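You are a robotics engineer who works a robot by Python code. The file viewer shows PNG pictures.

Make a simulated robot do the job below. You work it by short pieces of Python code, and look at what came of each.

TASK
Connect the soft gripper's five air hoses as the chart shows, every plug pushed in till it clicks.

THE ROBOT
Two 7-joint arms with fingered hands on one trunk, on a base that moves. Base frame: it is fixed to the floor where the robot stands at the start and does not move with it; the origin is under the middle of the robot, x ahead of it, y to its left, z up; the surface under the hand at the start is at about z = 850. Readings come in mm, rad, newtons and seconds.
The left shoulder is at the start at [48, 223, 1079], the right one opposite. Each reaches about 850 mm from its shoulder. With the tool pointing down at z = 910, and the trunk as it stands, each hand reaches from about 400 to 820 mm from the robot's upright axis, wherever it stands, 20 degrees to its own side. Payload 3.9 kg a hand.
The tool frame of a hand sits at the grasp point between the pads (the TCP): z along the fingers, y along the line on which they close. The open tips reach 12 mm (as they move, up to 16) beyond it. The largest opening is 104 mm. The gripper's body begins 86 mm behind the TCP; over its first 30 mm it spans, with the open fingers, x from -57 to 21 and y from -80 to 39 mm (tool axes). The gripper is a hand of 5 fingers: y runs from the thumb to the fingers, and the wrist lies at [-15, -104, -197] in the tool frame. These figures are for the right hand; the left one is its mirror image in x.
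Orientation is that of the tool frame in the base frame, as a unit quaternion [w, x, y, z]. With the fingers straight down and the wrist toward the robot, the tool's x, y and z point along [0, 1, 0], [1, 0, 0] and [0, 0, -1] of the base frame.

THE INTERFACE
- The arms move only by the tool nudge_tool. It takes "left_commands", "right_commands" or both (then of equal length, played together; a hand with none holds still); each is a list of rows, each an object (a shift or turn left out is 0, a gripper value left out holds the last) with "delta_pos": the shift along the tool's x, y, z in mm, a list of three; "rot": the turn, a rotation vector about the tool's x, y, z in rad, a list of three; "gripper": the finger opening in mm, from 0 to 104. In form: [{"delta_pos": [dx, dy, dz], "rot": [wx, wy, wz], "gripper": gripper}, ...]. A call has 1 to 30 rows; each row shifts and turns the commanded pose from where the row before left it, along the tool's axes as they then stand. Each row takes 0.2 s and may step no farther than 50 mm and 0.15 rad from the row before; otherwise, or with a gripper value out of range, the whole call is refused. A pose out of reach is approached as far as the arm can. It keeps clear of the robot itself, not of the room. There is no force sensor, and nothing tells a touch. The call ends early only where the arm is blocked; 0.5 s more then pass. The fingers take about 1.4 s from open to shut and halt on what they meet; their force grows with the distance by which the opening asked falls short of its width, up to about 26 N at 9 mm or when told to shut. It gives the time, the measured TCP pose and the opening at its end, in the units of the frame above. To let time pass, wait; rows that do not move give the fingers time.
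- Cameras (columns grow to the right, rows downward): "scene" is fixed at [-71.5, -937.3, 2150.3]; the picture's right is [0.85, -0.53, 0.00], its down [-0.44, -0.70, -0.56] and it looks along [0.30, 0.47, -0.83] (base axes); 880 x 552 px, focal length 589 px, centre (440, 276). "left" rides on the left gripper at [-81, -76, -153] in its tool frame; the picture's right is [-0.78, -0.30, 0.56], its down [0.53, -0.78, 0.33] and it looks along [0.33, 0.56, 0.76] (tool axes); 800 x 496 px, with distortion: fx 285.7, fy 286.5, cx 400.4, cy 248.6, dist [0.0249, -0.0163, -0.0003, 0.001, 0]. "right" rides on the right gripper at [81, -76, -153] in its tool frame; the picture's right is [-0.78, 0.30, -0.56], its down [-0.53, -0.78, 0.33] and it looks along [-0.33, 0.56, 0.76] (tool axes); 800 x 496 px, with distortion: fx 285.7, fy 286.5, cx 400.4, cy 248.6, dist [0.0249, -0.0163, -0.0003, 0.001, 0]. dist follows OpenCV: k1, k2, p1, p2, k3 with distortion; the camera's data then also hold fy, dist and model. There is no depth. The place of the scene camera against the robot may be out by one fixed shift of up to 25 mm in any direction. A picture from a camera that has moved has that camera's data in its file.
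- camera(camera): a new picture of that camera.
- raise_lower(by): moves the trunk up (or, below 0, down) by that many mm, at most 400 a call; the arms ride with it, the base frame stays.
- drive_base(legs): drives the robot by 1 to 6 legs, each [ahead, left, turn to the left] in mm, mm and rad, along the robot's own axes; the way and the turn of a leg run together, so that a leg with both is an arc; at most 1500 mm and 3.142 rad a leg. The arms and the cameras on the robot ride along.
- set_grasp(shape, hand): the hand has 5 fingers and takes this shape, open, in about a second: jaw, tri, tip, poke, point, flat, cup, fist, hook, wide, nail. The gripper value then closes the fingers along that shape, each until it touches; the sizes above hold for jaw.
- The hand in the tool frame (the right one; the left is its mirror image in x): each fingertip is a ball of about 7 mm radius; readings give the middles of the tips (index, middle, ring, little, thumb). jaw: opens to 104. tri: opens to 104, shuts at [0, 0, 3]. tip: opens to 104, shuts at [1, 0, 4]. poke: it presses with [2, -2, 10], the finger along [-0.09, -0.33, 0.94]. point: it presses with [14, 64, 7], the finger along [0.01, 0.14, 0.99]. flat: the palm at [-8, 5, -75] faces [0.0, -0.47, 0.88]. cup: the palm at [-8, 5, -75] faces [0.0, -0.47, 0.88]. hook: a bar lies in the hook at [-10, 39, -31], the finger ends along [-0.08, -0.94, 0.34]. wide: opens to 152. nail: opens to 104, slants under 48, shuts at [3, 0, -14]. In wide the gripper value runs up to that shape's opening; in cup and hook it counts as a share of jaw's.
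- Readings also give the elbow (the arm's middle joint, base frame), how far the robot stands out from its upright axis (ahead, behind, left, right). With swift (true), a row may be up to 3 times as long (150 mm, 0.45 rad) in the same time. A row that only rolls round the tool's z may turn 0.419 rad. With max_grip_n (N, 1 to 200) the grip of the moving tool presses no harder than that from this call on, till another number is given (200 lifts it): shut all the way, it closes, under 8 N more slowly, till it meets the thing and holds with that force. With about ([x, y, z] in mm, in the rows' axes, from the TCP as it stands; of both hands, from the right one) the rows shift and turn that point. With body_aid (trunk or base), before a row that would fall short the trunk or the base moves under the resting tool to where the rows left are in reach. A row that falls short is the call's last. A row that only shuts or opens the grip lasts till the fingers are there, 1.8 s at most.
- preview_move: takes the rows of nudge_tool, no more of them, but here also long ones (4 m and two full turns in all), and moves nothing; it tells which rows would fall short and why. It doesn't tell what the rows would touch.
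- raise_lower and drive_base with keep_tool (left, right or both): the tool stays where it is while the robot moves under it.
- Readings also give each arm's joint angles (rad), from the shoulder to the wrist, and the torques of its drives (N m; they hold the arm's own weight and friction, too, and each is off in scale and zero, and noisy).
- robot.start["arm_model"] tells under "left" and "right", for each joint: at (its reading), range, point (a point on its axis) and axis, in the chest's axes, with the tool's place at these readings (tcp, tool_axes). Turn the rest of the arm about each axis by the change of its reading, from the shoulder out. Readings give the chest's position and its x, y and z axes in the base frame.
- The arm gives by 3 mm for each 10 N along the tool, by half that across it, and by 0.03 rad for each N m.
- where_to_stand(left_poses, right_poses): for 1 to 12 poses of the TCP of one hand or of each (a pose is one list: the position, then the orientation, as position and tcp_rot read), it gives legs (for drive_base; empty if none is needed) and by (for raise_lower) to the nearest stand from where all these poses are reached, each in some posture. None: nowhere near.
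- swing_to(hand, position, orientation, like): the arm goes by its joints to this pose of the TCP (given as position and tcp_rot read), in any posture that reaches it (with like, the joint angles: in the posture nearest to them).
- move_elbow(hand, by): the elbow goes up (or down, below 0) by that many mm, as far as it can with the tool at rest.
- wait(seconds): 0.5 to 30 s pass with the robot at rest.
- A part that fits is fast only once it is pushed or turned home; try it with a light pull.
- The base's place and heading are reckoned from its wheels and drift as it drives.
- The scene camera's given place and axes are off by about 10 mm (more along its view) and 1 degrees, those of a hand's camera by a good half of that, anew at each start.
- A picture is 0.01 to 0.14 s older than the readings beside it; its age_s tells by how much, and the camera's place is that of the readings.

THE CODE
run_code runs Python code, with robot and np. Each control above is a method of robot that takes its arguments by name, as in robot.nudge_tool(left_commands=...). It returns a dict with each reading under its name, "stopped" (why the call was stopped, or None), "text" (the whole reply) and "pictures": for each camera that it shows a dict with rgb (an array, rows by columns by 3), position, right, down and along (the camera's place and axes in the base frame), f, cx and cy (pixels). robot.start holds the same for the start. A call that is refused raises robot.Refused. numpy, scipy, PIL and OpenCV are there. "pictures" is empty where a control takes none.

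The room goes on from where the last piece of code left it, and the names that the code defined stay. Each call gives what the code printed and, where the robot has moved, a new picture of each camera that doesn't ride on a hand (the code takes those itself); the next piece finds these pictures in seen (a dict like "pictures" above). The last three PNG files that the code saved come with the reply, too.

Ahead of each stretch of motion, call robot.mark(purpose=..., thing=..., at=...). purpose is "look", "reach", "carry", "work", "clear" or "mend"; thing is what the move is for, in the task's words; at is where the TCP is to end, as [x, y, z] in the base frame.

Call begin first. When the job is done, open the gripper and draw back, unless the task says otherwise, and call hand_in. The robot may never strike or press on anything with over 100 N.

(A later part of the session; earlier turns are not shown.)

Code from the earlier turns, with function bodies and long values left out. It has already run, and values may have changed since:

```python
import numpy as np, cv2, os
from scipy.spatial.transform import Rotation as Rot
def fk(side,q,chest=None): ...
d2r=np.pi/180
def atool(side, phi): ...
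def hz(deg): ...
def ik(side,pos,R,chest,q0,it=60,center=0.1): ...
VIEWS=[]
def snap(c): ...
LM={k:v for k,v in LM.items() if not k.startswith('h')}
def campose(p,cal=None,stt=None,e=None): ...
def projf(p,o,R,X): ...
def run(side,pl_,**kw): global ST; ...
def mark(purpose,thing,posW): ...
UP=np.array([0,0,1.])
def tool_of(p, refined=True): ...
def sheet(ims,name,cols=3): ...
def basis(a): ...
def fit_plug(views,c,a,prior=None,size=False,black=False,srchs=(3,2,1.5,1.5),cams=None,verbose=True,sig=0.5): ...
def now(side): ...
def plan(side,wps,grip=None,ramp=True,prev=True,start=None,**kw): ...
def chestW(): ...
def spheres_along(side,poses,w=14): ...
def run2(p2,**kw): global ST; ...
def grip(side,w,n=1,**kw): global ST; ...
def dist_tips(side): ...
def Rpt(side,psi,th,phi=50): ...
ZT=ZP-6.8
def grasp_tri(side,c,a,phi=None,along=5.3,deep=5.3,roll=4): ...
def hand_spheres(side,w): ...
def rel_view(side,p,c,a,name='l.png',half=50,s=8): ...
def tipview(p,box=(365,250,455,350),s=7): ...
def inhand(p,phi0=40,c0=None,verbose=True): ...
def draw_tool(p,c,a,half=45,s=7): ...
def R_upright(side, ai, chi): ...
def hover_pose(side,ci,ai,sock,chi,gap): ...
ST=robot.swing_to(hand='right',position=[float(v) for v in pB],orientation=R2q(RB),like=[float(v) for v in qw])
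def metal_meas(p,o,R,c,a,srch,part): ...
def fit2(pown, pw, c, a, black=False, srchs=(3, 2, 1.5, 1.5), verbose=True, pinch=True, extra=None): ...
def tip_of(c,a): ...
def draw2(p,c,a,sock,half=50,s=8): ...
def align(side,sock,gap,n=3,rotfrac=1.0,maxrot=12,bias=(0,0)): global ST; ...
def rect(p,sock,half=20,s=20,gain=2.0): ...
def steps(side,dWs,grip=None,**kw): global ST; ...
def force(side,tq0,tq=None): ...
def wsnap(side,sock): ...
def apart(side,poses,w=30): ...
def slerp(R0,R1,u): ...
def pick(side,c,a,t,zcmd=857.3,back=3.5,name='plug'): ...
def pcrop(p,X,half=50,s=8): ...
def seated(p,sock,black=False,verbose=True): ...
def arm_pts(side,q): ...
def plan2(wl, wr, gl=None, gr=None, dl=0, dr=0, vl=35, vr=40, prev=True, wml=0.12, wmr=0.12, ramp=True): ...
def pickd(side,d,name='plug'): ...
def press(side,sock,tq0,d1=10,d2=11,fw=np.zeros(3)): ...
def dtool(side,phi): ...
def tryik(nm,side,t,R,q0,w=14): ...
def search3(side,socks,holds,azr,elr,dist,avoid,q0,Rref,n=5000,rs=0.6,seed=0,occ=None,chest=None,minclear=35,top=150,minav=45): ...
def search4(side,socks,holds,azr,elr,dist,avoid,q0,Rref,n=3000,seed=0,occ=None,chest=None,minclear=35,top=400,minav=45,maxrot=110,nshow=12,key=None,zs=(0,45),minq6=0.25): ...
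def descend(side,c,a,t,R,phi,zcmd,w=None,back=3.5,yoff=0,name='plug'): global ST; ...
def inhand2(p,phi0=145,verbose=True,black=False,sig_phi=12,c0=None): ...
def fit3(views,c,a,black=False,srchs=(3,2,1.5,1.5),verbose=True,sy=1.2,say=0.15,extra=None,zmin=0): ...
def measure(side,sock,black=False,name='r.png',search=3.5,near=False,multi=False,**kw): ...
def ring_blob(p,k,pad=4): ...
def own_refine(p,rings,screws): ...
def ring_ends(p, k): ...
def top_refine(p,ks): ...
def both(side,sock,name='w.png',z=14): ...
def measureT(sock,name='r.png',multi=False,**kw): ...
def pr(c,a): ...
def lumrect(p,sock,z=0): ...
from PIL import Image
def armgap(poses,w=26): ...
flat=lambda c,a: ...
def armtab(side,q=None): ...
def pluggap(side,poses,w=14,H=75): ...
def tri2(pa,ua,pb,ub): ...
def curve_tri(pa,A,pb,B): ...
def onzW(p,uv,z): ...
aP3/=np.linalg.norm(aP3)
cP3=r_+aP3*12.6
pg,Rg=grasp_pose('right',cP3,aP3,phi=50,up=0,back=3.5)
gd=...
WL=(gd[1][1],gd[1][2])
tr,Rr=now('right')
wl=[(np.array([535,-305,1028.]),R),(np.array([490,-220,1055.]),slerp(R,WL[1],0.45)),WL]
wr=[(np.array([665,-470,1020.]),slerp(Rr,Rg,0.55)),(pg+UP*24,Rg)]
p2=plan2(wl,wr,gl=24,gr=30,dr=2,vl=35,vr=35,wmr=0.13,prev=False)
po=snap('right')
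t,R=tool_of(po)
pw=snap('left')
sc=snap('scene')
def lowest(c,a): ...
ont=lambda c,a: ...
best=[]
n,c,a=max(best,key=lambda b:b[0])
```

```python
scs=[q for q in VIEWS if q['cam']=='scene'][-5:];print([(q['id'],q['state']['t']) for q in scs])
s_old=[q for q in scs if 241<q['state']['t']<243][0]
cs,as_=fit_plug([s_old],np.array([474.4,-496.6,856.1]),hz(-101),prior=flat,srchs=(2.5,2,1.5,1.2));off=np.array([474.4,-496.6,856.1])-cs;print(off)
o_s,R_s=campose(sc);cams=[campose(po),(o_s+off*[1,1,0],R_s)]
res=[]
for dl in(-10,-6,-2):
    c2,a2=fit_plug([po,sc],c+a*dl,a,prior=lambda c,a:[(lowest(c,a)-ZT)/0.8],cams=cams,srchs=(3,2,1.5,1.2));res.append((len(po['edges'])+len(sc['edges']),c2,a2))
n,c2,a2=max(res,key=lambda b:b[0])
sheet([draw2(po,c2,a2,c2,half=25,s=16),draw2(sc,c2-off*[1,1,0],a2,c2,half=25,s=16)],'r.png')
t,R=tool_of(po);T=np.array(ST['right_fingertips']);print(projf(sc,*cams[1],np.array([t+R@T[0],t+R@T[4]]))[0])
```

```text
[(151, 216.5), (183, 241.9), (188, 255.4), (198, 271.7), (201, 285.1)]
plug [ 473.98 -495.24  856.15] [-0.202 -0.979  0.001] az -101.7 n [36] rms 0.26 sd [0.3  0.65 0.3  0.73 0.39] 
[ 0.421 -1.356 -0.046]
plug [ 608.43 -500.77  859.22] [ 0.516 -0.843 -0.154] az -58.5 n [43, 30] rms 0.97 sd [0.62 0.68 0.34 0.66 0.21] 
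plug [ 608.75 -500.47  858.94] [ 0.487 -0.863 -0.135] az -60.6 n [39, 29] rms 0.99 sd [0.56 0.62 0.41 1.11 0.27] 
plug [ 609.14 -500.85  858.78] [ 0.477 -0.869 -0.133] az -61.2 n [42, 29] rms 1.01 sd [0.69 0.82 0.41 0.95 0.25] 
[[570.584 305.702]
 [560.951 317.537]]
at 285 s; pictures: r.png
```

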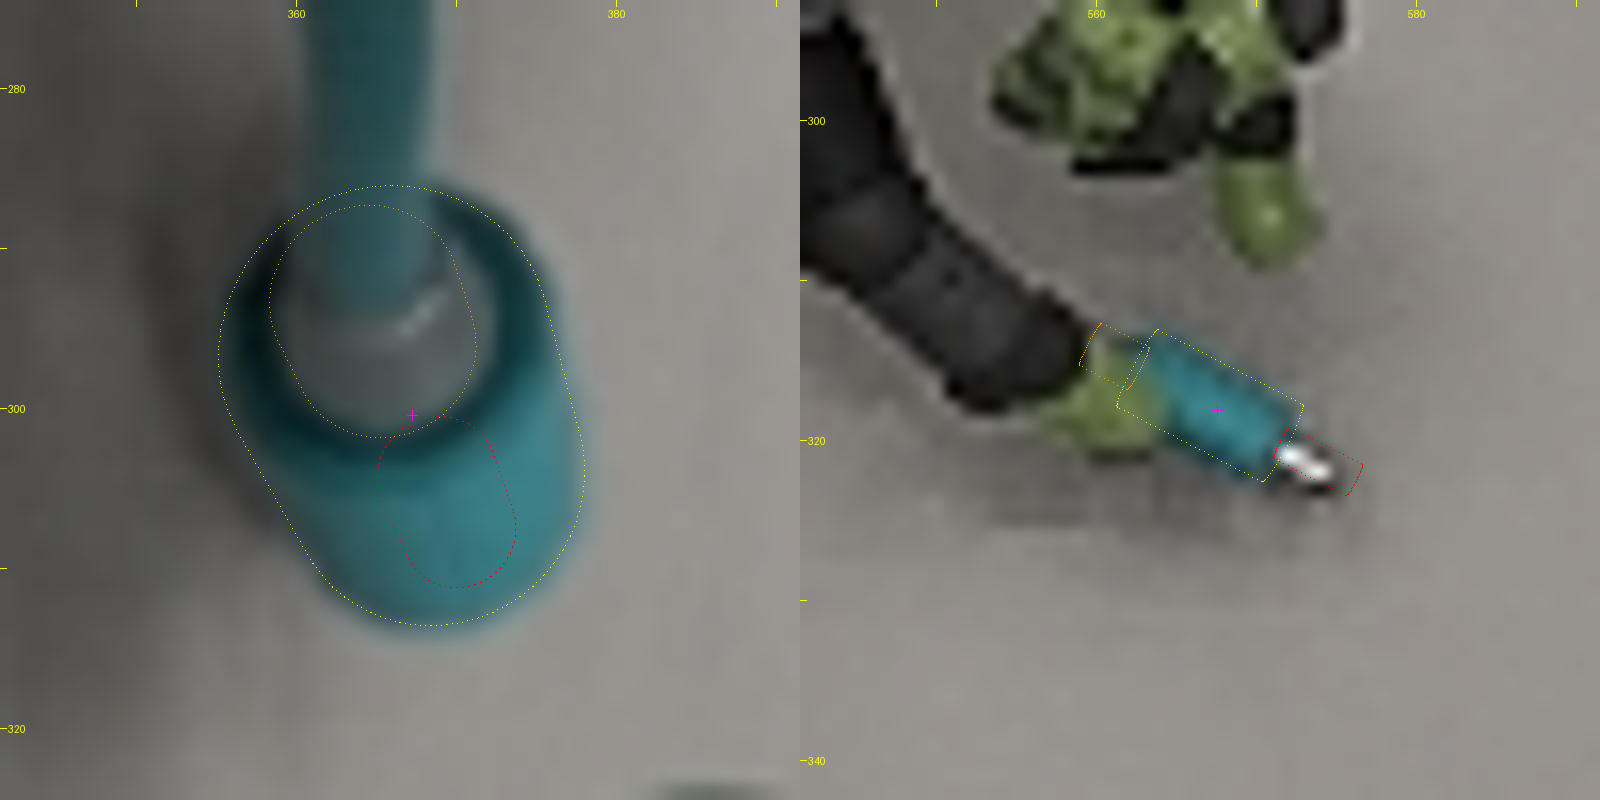

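```python
c=np.array([607.6,-499.6,859.]);a=np.cos(9*d2r)*hz(-60)-np.sin(9*d2r)*UP
descend('right',c,a,t,R,50,858.3,w=25,back=3.5,name='free plug of the D hose')
po=snap('right');sc=snap('scene');t,R=tool_of(po)
c2,a2=fit_plug([po],c,a,prior=lambda c_,a_:[(c_-c)@a/0.7,(lowest(c_,a_)-ZT)/1.5],srchs=(3,2,1.5,1.2))
T=np.array(ST['right_fingertips']);print('plug - tips mid, tool',((c2-t)@R-T[[0,4]].mean(0)).round(1),(a2@R).round(2))
sheet([draw2(po,c2,a2,c2,half=50,s=8),draw2(sc,c2-off*[1,1,0],a2,c2,half=25,s=16)],'r.png')
```

```text
down [  0.1  -4.1 -25.4]
right t 286.6 posW [ 605.7 -493.7  860.2] w 23.6 tips [-0.3, 18.4, 4.0] [-0.8, -20.8, 2.7] q [ 1.9   0.27 -2.14  1.43  0.69 -1.13  0.78] elbow [288.9, -655.7, 1132.4] stopped None
(array([ 1.3, -1.6,  4. ]), 4.5)
plug [ 607.31 -499.81  857.74] [ 0.33  -0.942  0.054] az -70.7 n [28] rms 0.77 sd [1.02 0.85 0.55 2.9  0.38] 
plug - tips mid, tool [-0.5  1.7  2.8] [-0.67 -0.18  0.72]
at 287 s; pictures: scene, r.png
```

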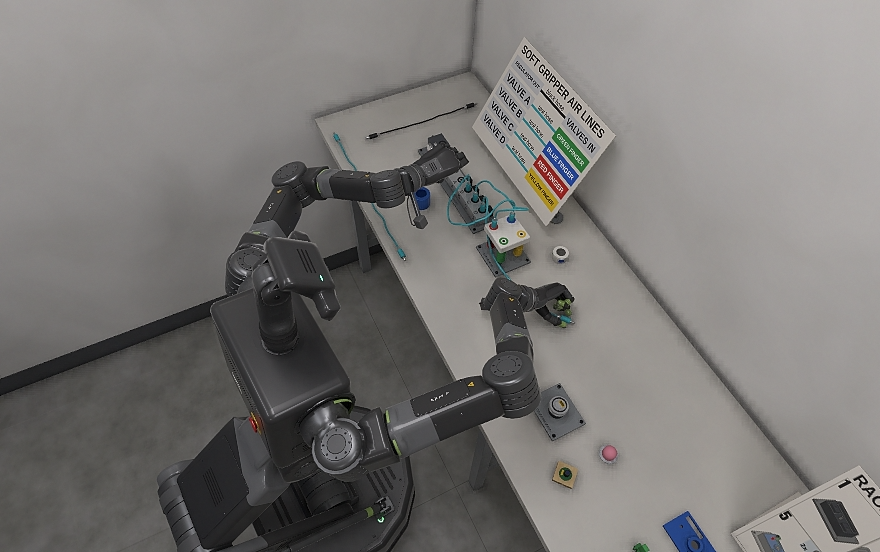

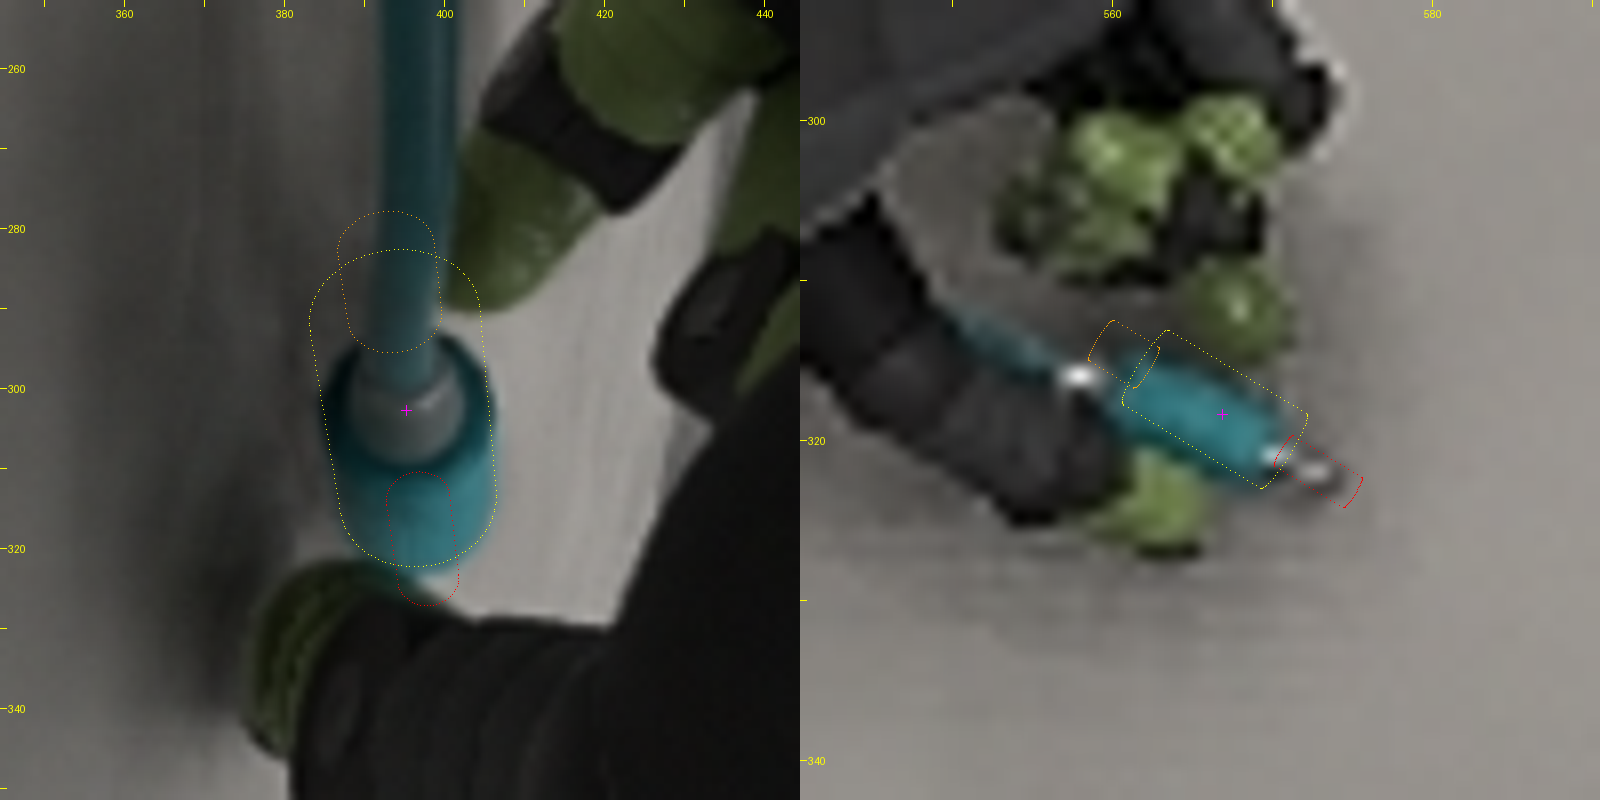

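```python
d=hz(120)*3.0+hz(210)*0.7+UP*0.8
steps('right',[d*0.6,d*0.4],grip=[22,18],max_grip_n=6)
grip('right',0,n=6,max_grip_n=6);print('D',dist_tips('right'))
p0=snap('right')
if dist_tips('right')>21:
    mark('carry','plug of the D hose to the yellow port',LM['yellow']+UP*45)
    steps('right',[UP*4,UP*8,UP*9,UP*9],max_grip_n=9);print('D',dist_tips('right'))
po=snap('right');t,R=tool_of(po);sc=snap('scene')
sheet([pcrop(p0,tool_of(p0)[0]),pcrop(po,t)],'r.png',2)
```

```text
right t 287.7 posW [ 605.1 -492.6  859.8] w 21.4 tips [1.1, 14.2, 2.8] [-0.3, -12.5, 1.3] q [ 1.9   0.27 -2.14  1.44  0.69 -1.13  0.78] elbow [288.9, -655.7, 1132.4] stopped None
  asked [-2.1  2.2  0.8] moved [-0.1   2.15 -1.49] turn [ 1. -1.  2.] tq [15.05, -0.48, 4.76, -0.72, -0.03, 0.05, 0.15]
right t 289.0 posW [ 603.4 -491.6  860.5] w 16.3 tips [1.1, 14.2, 2.8] [0.2, -10.7, 2.2] q [ 1.9   0.27 -2.14  1.44  0.69 -1.13  0.78] elbow [288.9, -655.7, 1132.4] stopped None
D 24.9
right t 290.9 posW [ 603.8 -492.9  887.6] w 13.8 tips [0.7, 13.1, 3.9] [-0.1, -11.5, 3.0] q [ 1.94  0.29 -2.11  1.45  0.74 -1.15  0.72] elbow [284.8, -656.4, 1143.1] stopped None
  asked [ 0.  0. 30.] moved [ 0.67 -1.46 27.92] turn [ 1.  4. -1.] tq [16.99, -0.84, 5.82, -2.11, -0.73, -0.04, 0.01]
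D 24.6
at 291 s; pictures: scene, r.png
```

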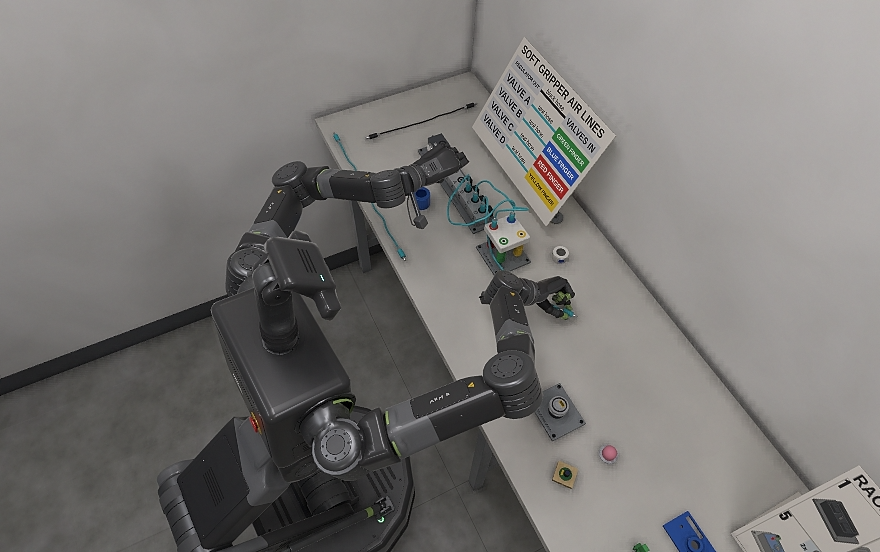

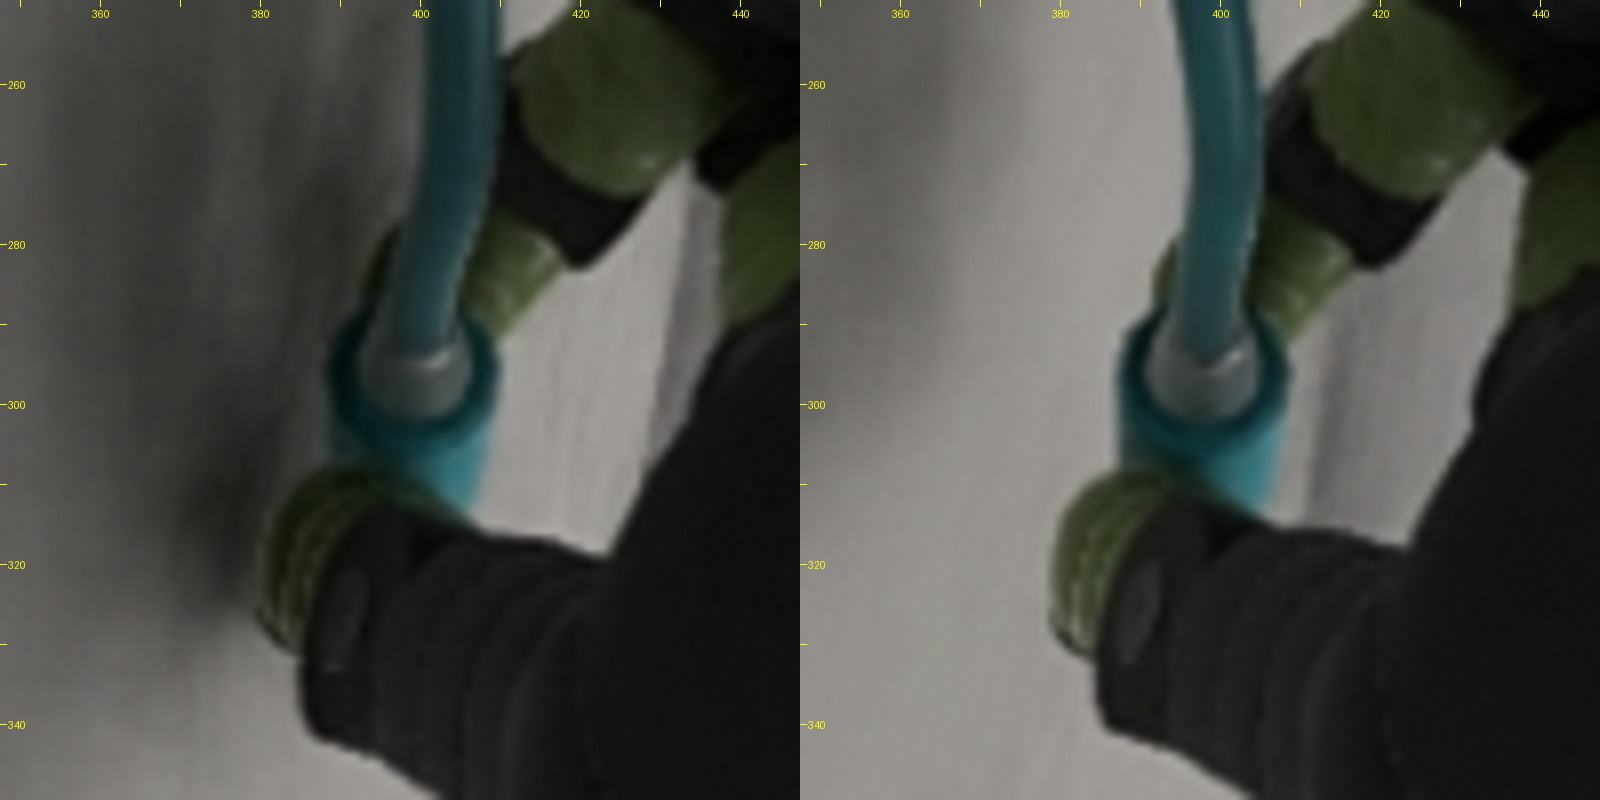

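```python
def armgap2(side,poses,w=20):
    other='left' if side=='right' else 'right'
    tcp,Rt,pts,axs=fk(other,ST[other+'_joint angles'],chestW());segs=[(pts[1],pts[3],65),(pts[3],pts[5],55)];out=[]
    B,rb=spheres_along(other,[now(other)],30)
    for ps in poses:
        A,ra=spheres_along(side,[ps],w);dd=[(np.linalg.norm(A[:,None]-B[None],axis=2)-ra[:,None]-rb[None]).min()]
        for p0,p1,r in segs:
            u=np.clip((A-p0)@(p1-p0)/((p1-p0)@(p1-p0)),0,1);dd.append((np.linalg.norm(A-p0-u[:,None]*(p1-p0),axis=1)-ra-r).min())
        out.append(min(dd))
    return round(min(out)),int(np.argmin(out))
CP=[(np.array([525,-490,915.]),Rpt('right',-84,8)),(np.array([430,-448,945.]),Rpt('right',-108,25)),(np.array([360,-380,1000.]),Rpt('right',-126,45))]
pl1=plan('right',CP,vmax=28,wmax=0.1);print(armgap2('right',pl1[1]))
q_=ST['right_joint angles']
for i,ps in enumerate(pl1[1]):
    q_,e,m,pts=ik('right',*ps,chestW(),q_,center=0.03)
    if i%3==0 or i==len(pl1[1])-1: print(i,q_.round(2),round(e,1),round(m,2),pts[3].round(),pts[5].round(),round(np.linalg.norm(ps[0]-[548,-201,935])))
```

```text
right 16 rows; clearance {'table': (31.5, 0, 1)}
every row is in reach
(21, 12)
0 [ 1.82  0.35 -1.9   1.47  0.64 -1.28  0.62] 0.0 0.67 [ 286. -667. 1109.] [ 440. -418. 1031.] 300
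3 [ 1.78  0.34 -1.74  1.54  0.7  -1.61  0.76] 0.0 0.4 [ 288. -662. 1101.] [ 417. -391. 1059.] 292
6 [ 1.98  0.29 -1.9   1.62  1.03 -1.69  1.14] 0.0 0.31 [ 282. -648. 1162.] [ 390. -373. 1091.] 286
9 [ 2.16  0.22 -1.99  1.7   1.36 -1.68  1.51] 0.0 0.33 [ 266. -626. 1217.] [ 357. -352. 1124.] 275
12 [ 2.3   0.19 -1.96  1.8   1.56 -1.67  1.87] 0.0 0.34 [ 246. -617. 1256.] [ 312. -336. 1164.] 269
15 [ 2.39  0.16 -1.9   1.83  1.69 -1.66  2.12] 0.0 0.34 [ 230. -604. 1281.] [ 277. -317. 1198.] 268
at 291 s; pictures: scene
```

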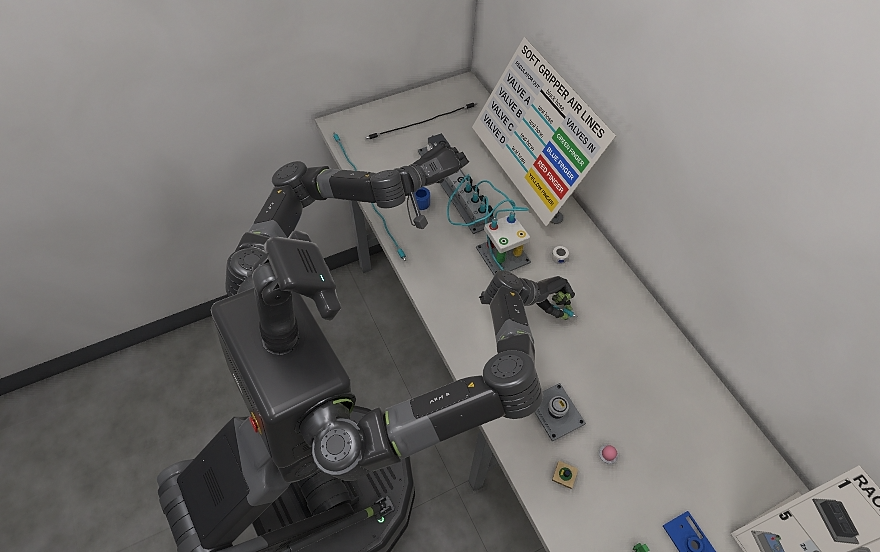

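```python
CP=[(np.array([525,-493,915.]),Rpt('right',-84,8)),(np.array([432,-462,945.]),Rpt('right',-104,24)),(np.array([358,-412,995.]),Rpt('right',-118,45))]
pl1=plan('right',CP,vmax=28,wmax=0.1);g_=armgap2('right',pl1[1]);print(g_)
if g_[0]>=40:
    p0=po
    run('right',pl1);print('D',dist_tips('right'))
    po=snap('right');t,R=tool_of(po);pw=snap('left')
    sheet([pcrop(p0,tool_of(p0)[0]),pcrop(po,t)],'r.png',2)
    Image.fromarray(pw['rgb']).resize((1200,744),Image.LANCZOS).save('a.png')
    Image.fromarray(po['rgb']).resize((1200,744),Image.LANCZOS).save('b.png')
```

```text
right 15 rows; clearance {'table': (31.3, 0, 1)}
every row is in reach
(44, 11)
right t 294.3 posW [ 357.3 -412.3  994.3] w 11.3 tips [0.7, 13.1, 3.9] [-0.1, -11.5, 3.0] q [ 2.27  0.32 -1.78  1.98  1.52 -1.73  2.03] elbow [240.3, -664.0, 1249.1] stopped None
  err [-0.7 -0.3 -0.7] [ 1. -5. -2.]
D 24.6
at 294 s; pictures: scene, r.png, a.png, b.png
```

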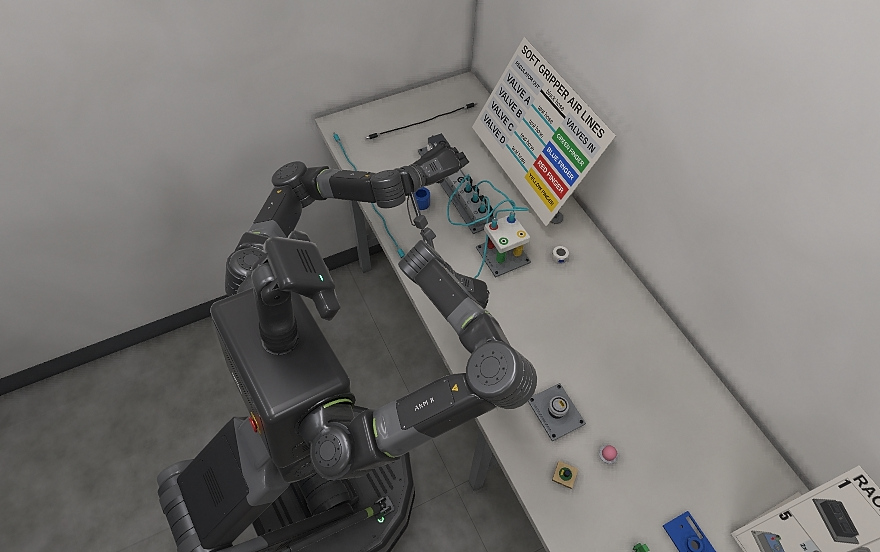

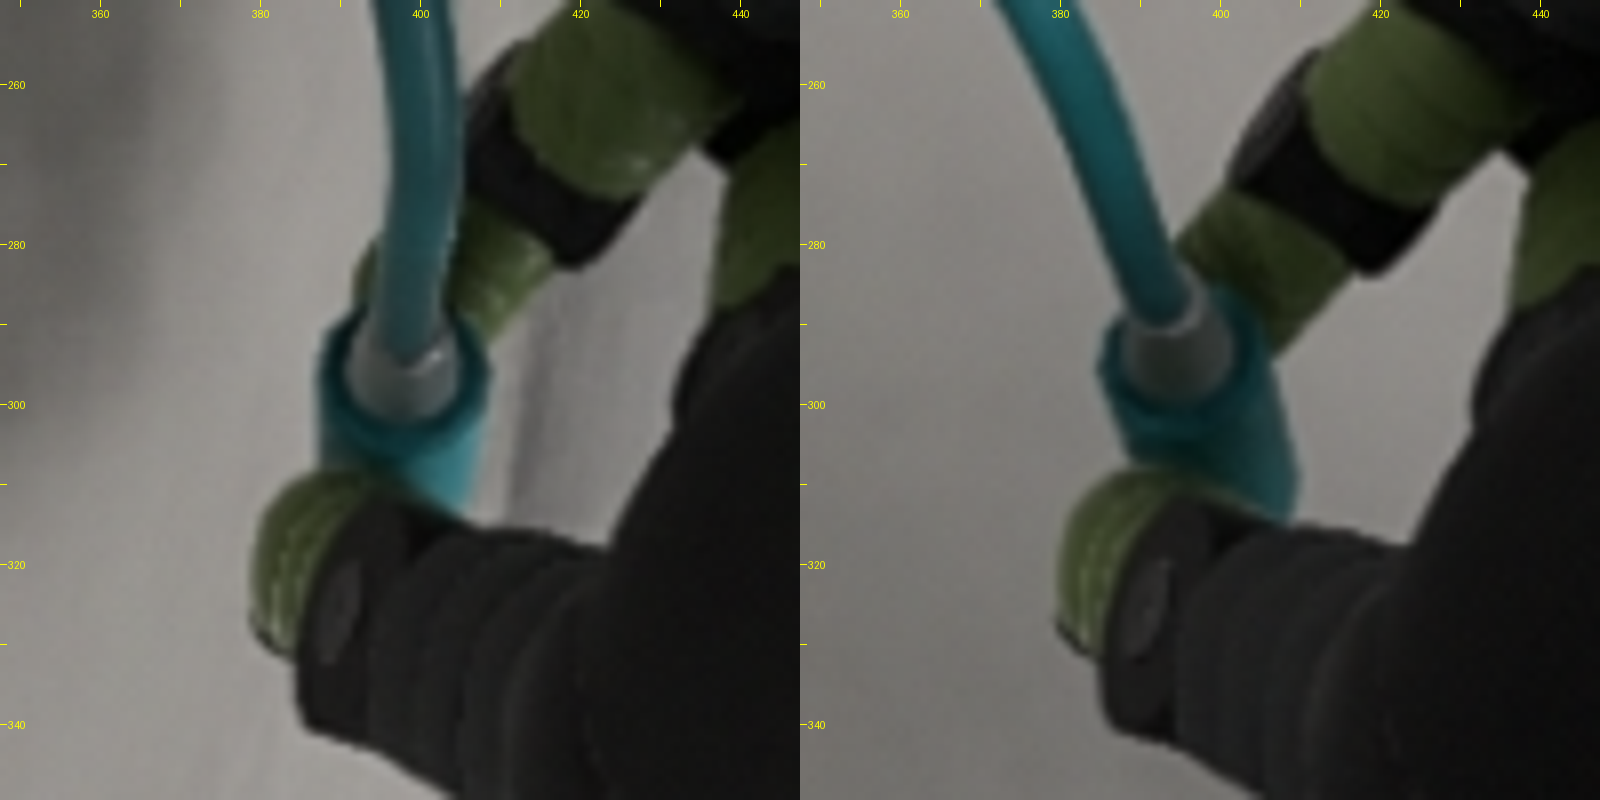

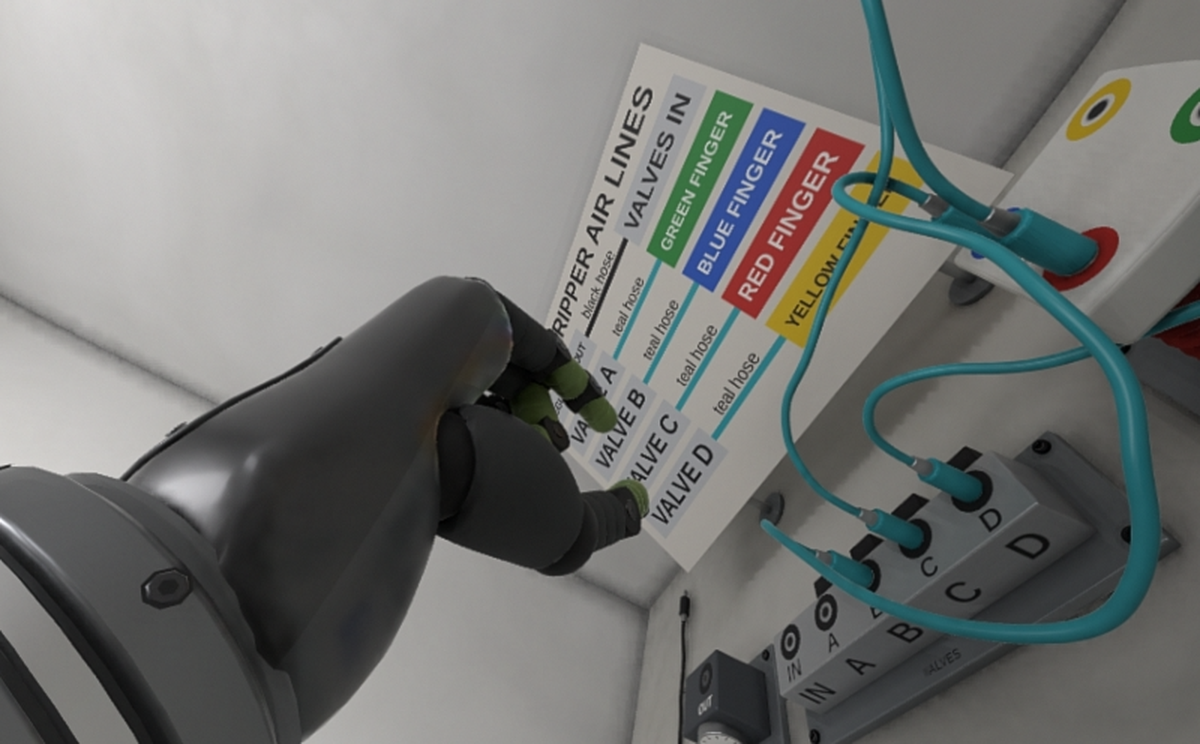

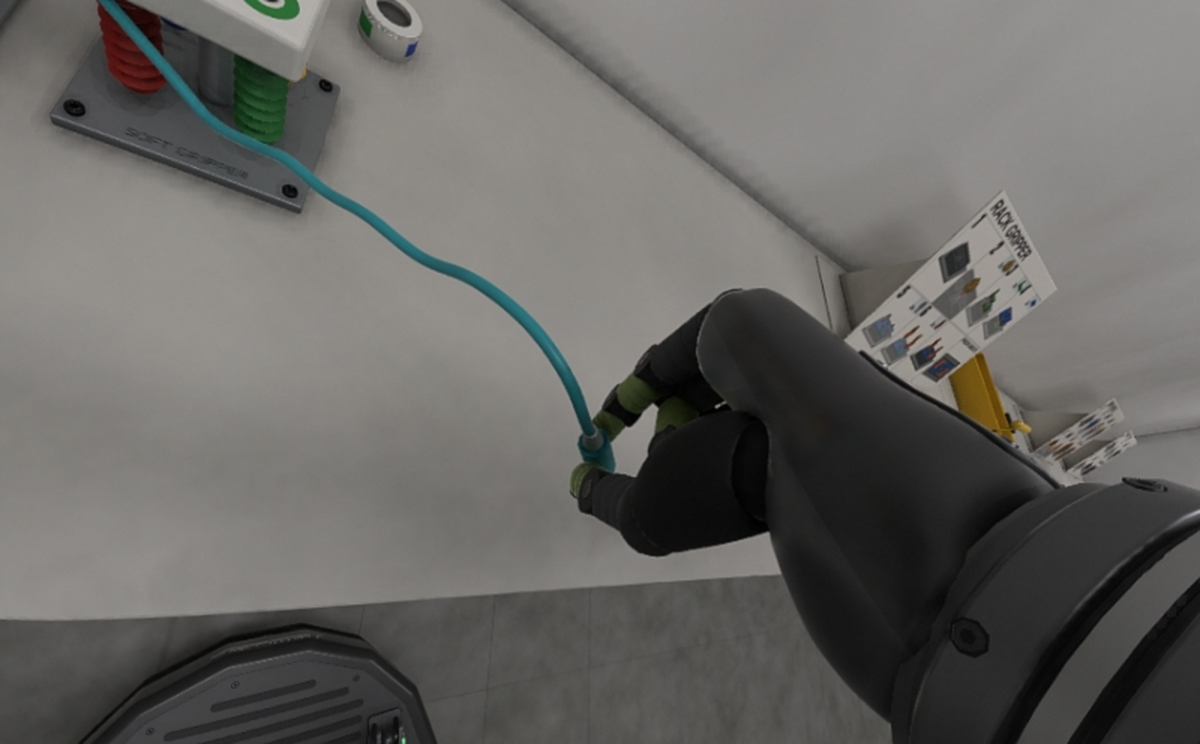

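```python
CP=[(np.array([415,-385,1000.]),Rpt('right',-116,66)),(np.array([478,-350,1003.]),Rpt('right',-110,88))]
pl1=plan('right',CP,vmax=24,wmax=0.09);g_=armgap2('right',pl1[1]);print(g_)
if g_[0]>=35:
    p0=po
    run('right',pl1,max_grip_n=15);print('D',dist_tips('right'))
    po=snap('right');t,R=tool_of(po);pw=snap('left')
    sheet([pcrop(p0,tool_of(p0)[0]),pcrop(po,t)],'r.png',2)
    Image.fromarray(pw['rgb']).resize((1200,744),Image.LANCZOS).save('a.png')
    Image.fromarray(po['rgb']).resize((1200,744),Image.LANCZOS).save('b.png')
```

```text
right 11 rows; clearance {}
every row is in reach
(66, 0)
right t 297.0 posW [ 478.  -350.9 1003.2] w 11.4 tips [0.0, 12.1, 4.6] [-0.3, -10.5, 2.2] q [ 2.02  0.56 -1.73  1.93  1.   -1.09  2.17] elbow [244.4, -739.8, 1169.3] stopped None
  err [-0.  -0.9  0.2] [ 1. -1.  5.]
D 22.7
at 297 s; pictures: scene, r.png, a.png, b.png
```

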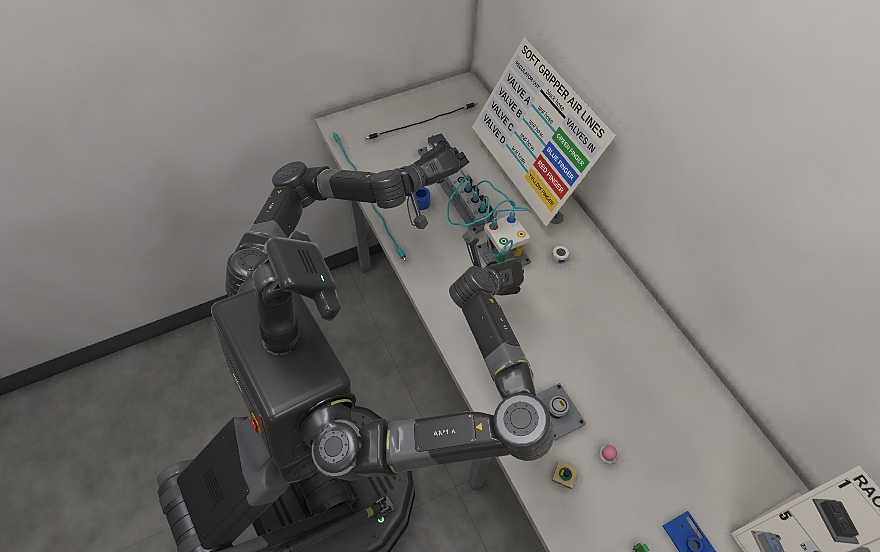

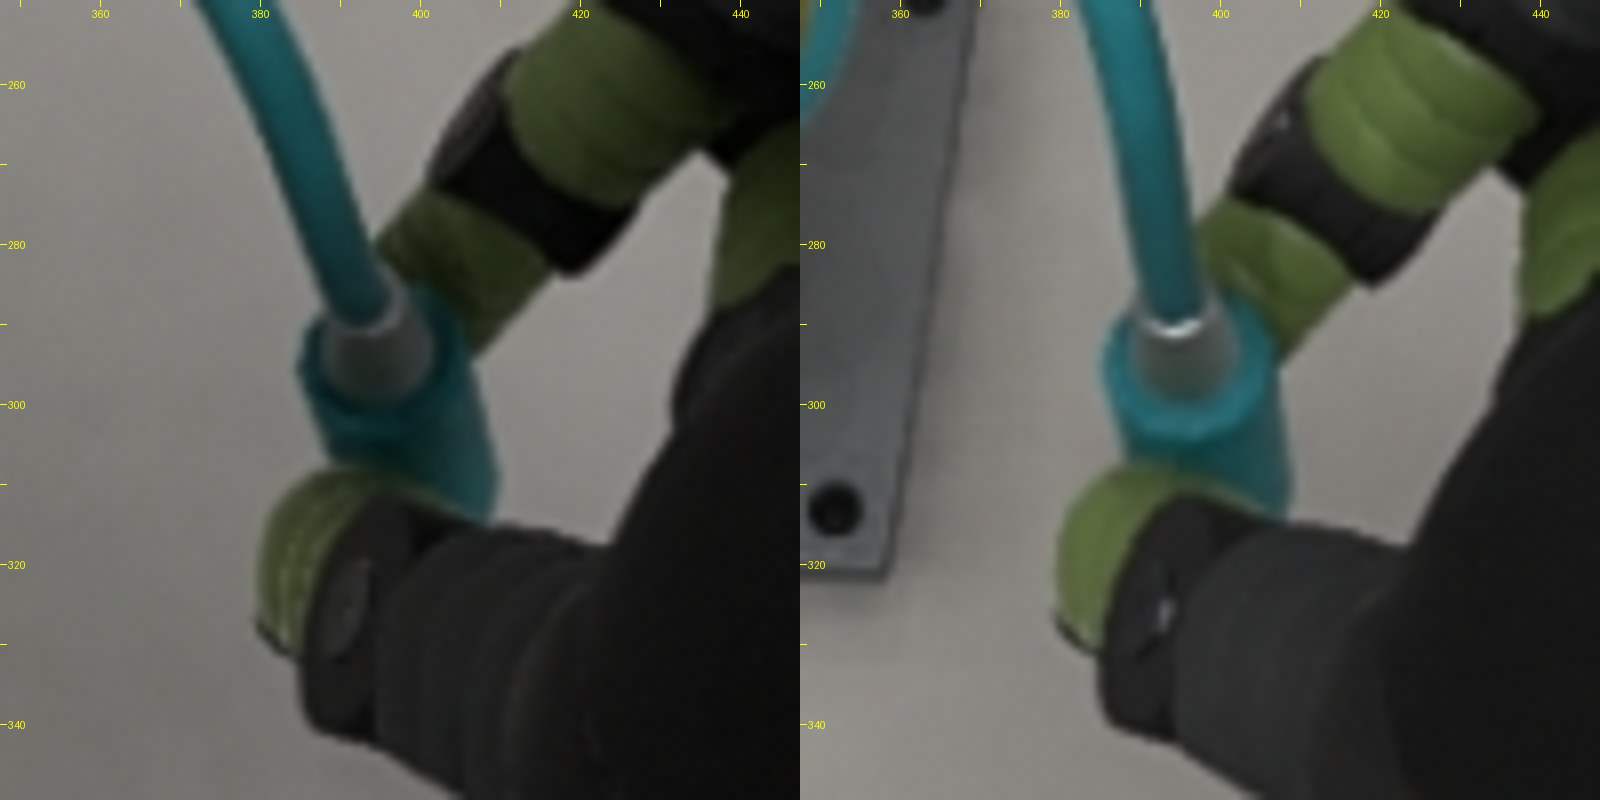

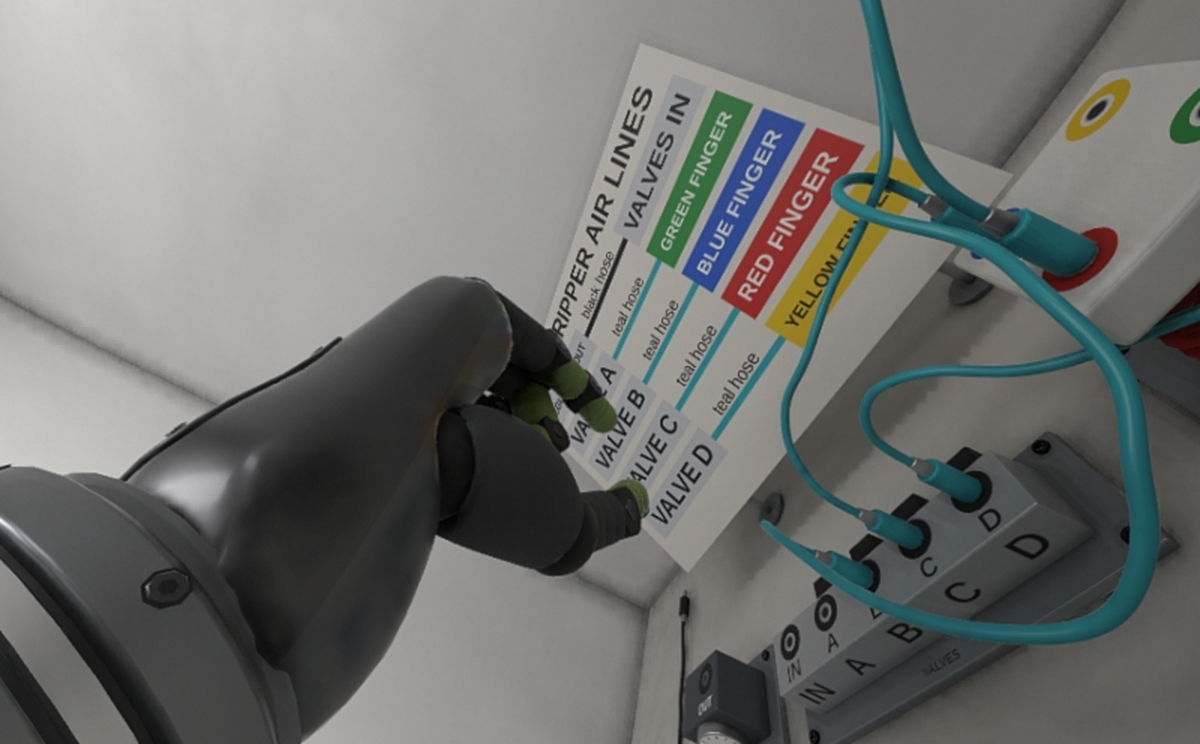

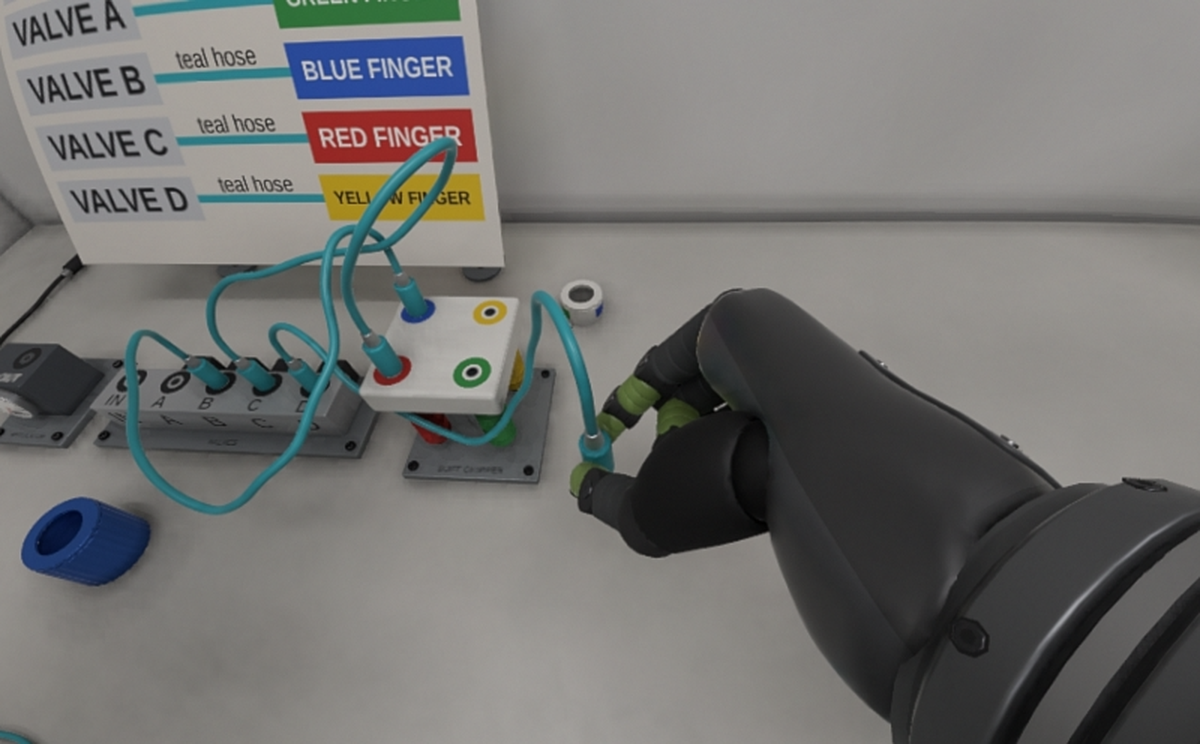

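```python
ci=np.array([-2.6,0.3,6.5]);ai=atool('right',49)
ph,Rh=hover_pose('right',ci,ai,'yellow',96,13)
CP=[(np.array([555,-362,1003.]),Rpt('right',-102,90)),(np.array([610,-338,1003.]),Rpt('right',-90,91)),(ph,Rh)]
pl1=plan('right',CP,vmax=20,wmax=0.08);print(armgap2('right',pl1[1]),pluggap('right',pl1[1]),ph)
p0=po
run('right',pl1);print('D',dist_tips('right'))
po=snap('right');t,R=tool_of(po);pw=snap('left')
sheet([pcrop(pw,LM['yellow']+UP*25),pcrop(po,t)],'r.png',2)
Image.fromarray(pw['rgb'][:300,400:]).resize((1200,900),Image.LANCZOS).save('a.png')
Image.fromarray(po['rgb']).resize((1200,744),Image.LANCZOS).save('b.png')
```

```text
right 12 rows; clearance {'stand': (34.2, 9, 0)}
every row is in reach
(142, 0) {'blue': (39, 40)} [ 610.769 -280.362 1004.235]
right t 299.8 posW [ 608.8 -281.1 1005.5] w 11.4 tips [0.0, 12.1, 4.6] [-0.9, -10.8, 1.9] q [ 1.8   0.24 -1.54  1.02  1.66 -0.74  0.93] elbow [290.8, -640.6, 1111.3] stopped None
  err [-2.  -0.8  1.3] [ 5. -1. -2.]
D 23.1
at 300 s; pictures: scene, r.png, a.png, b.png
```

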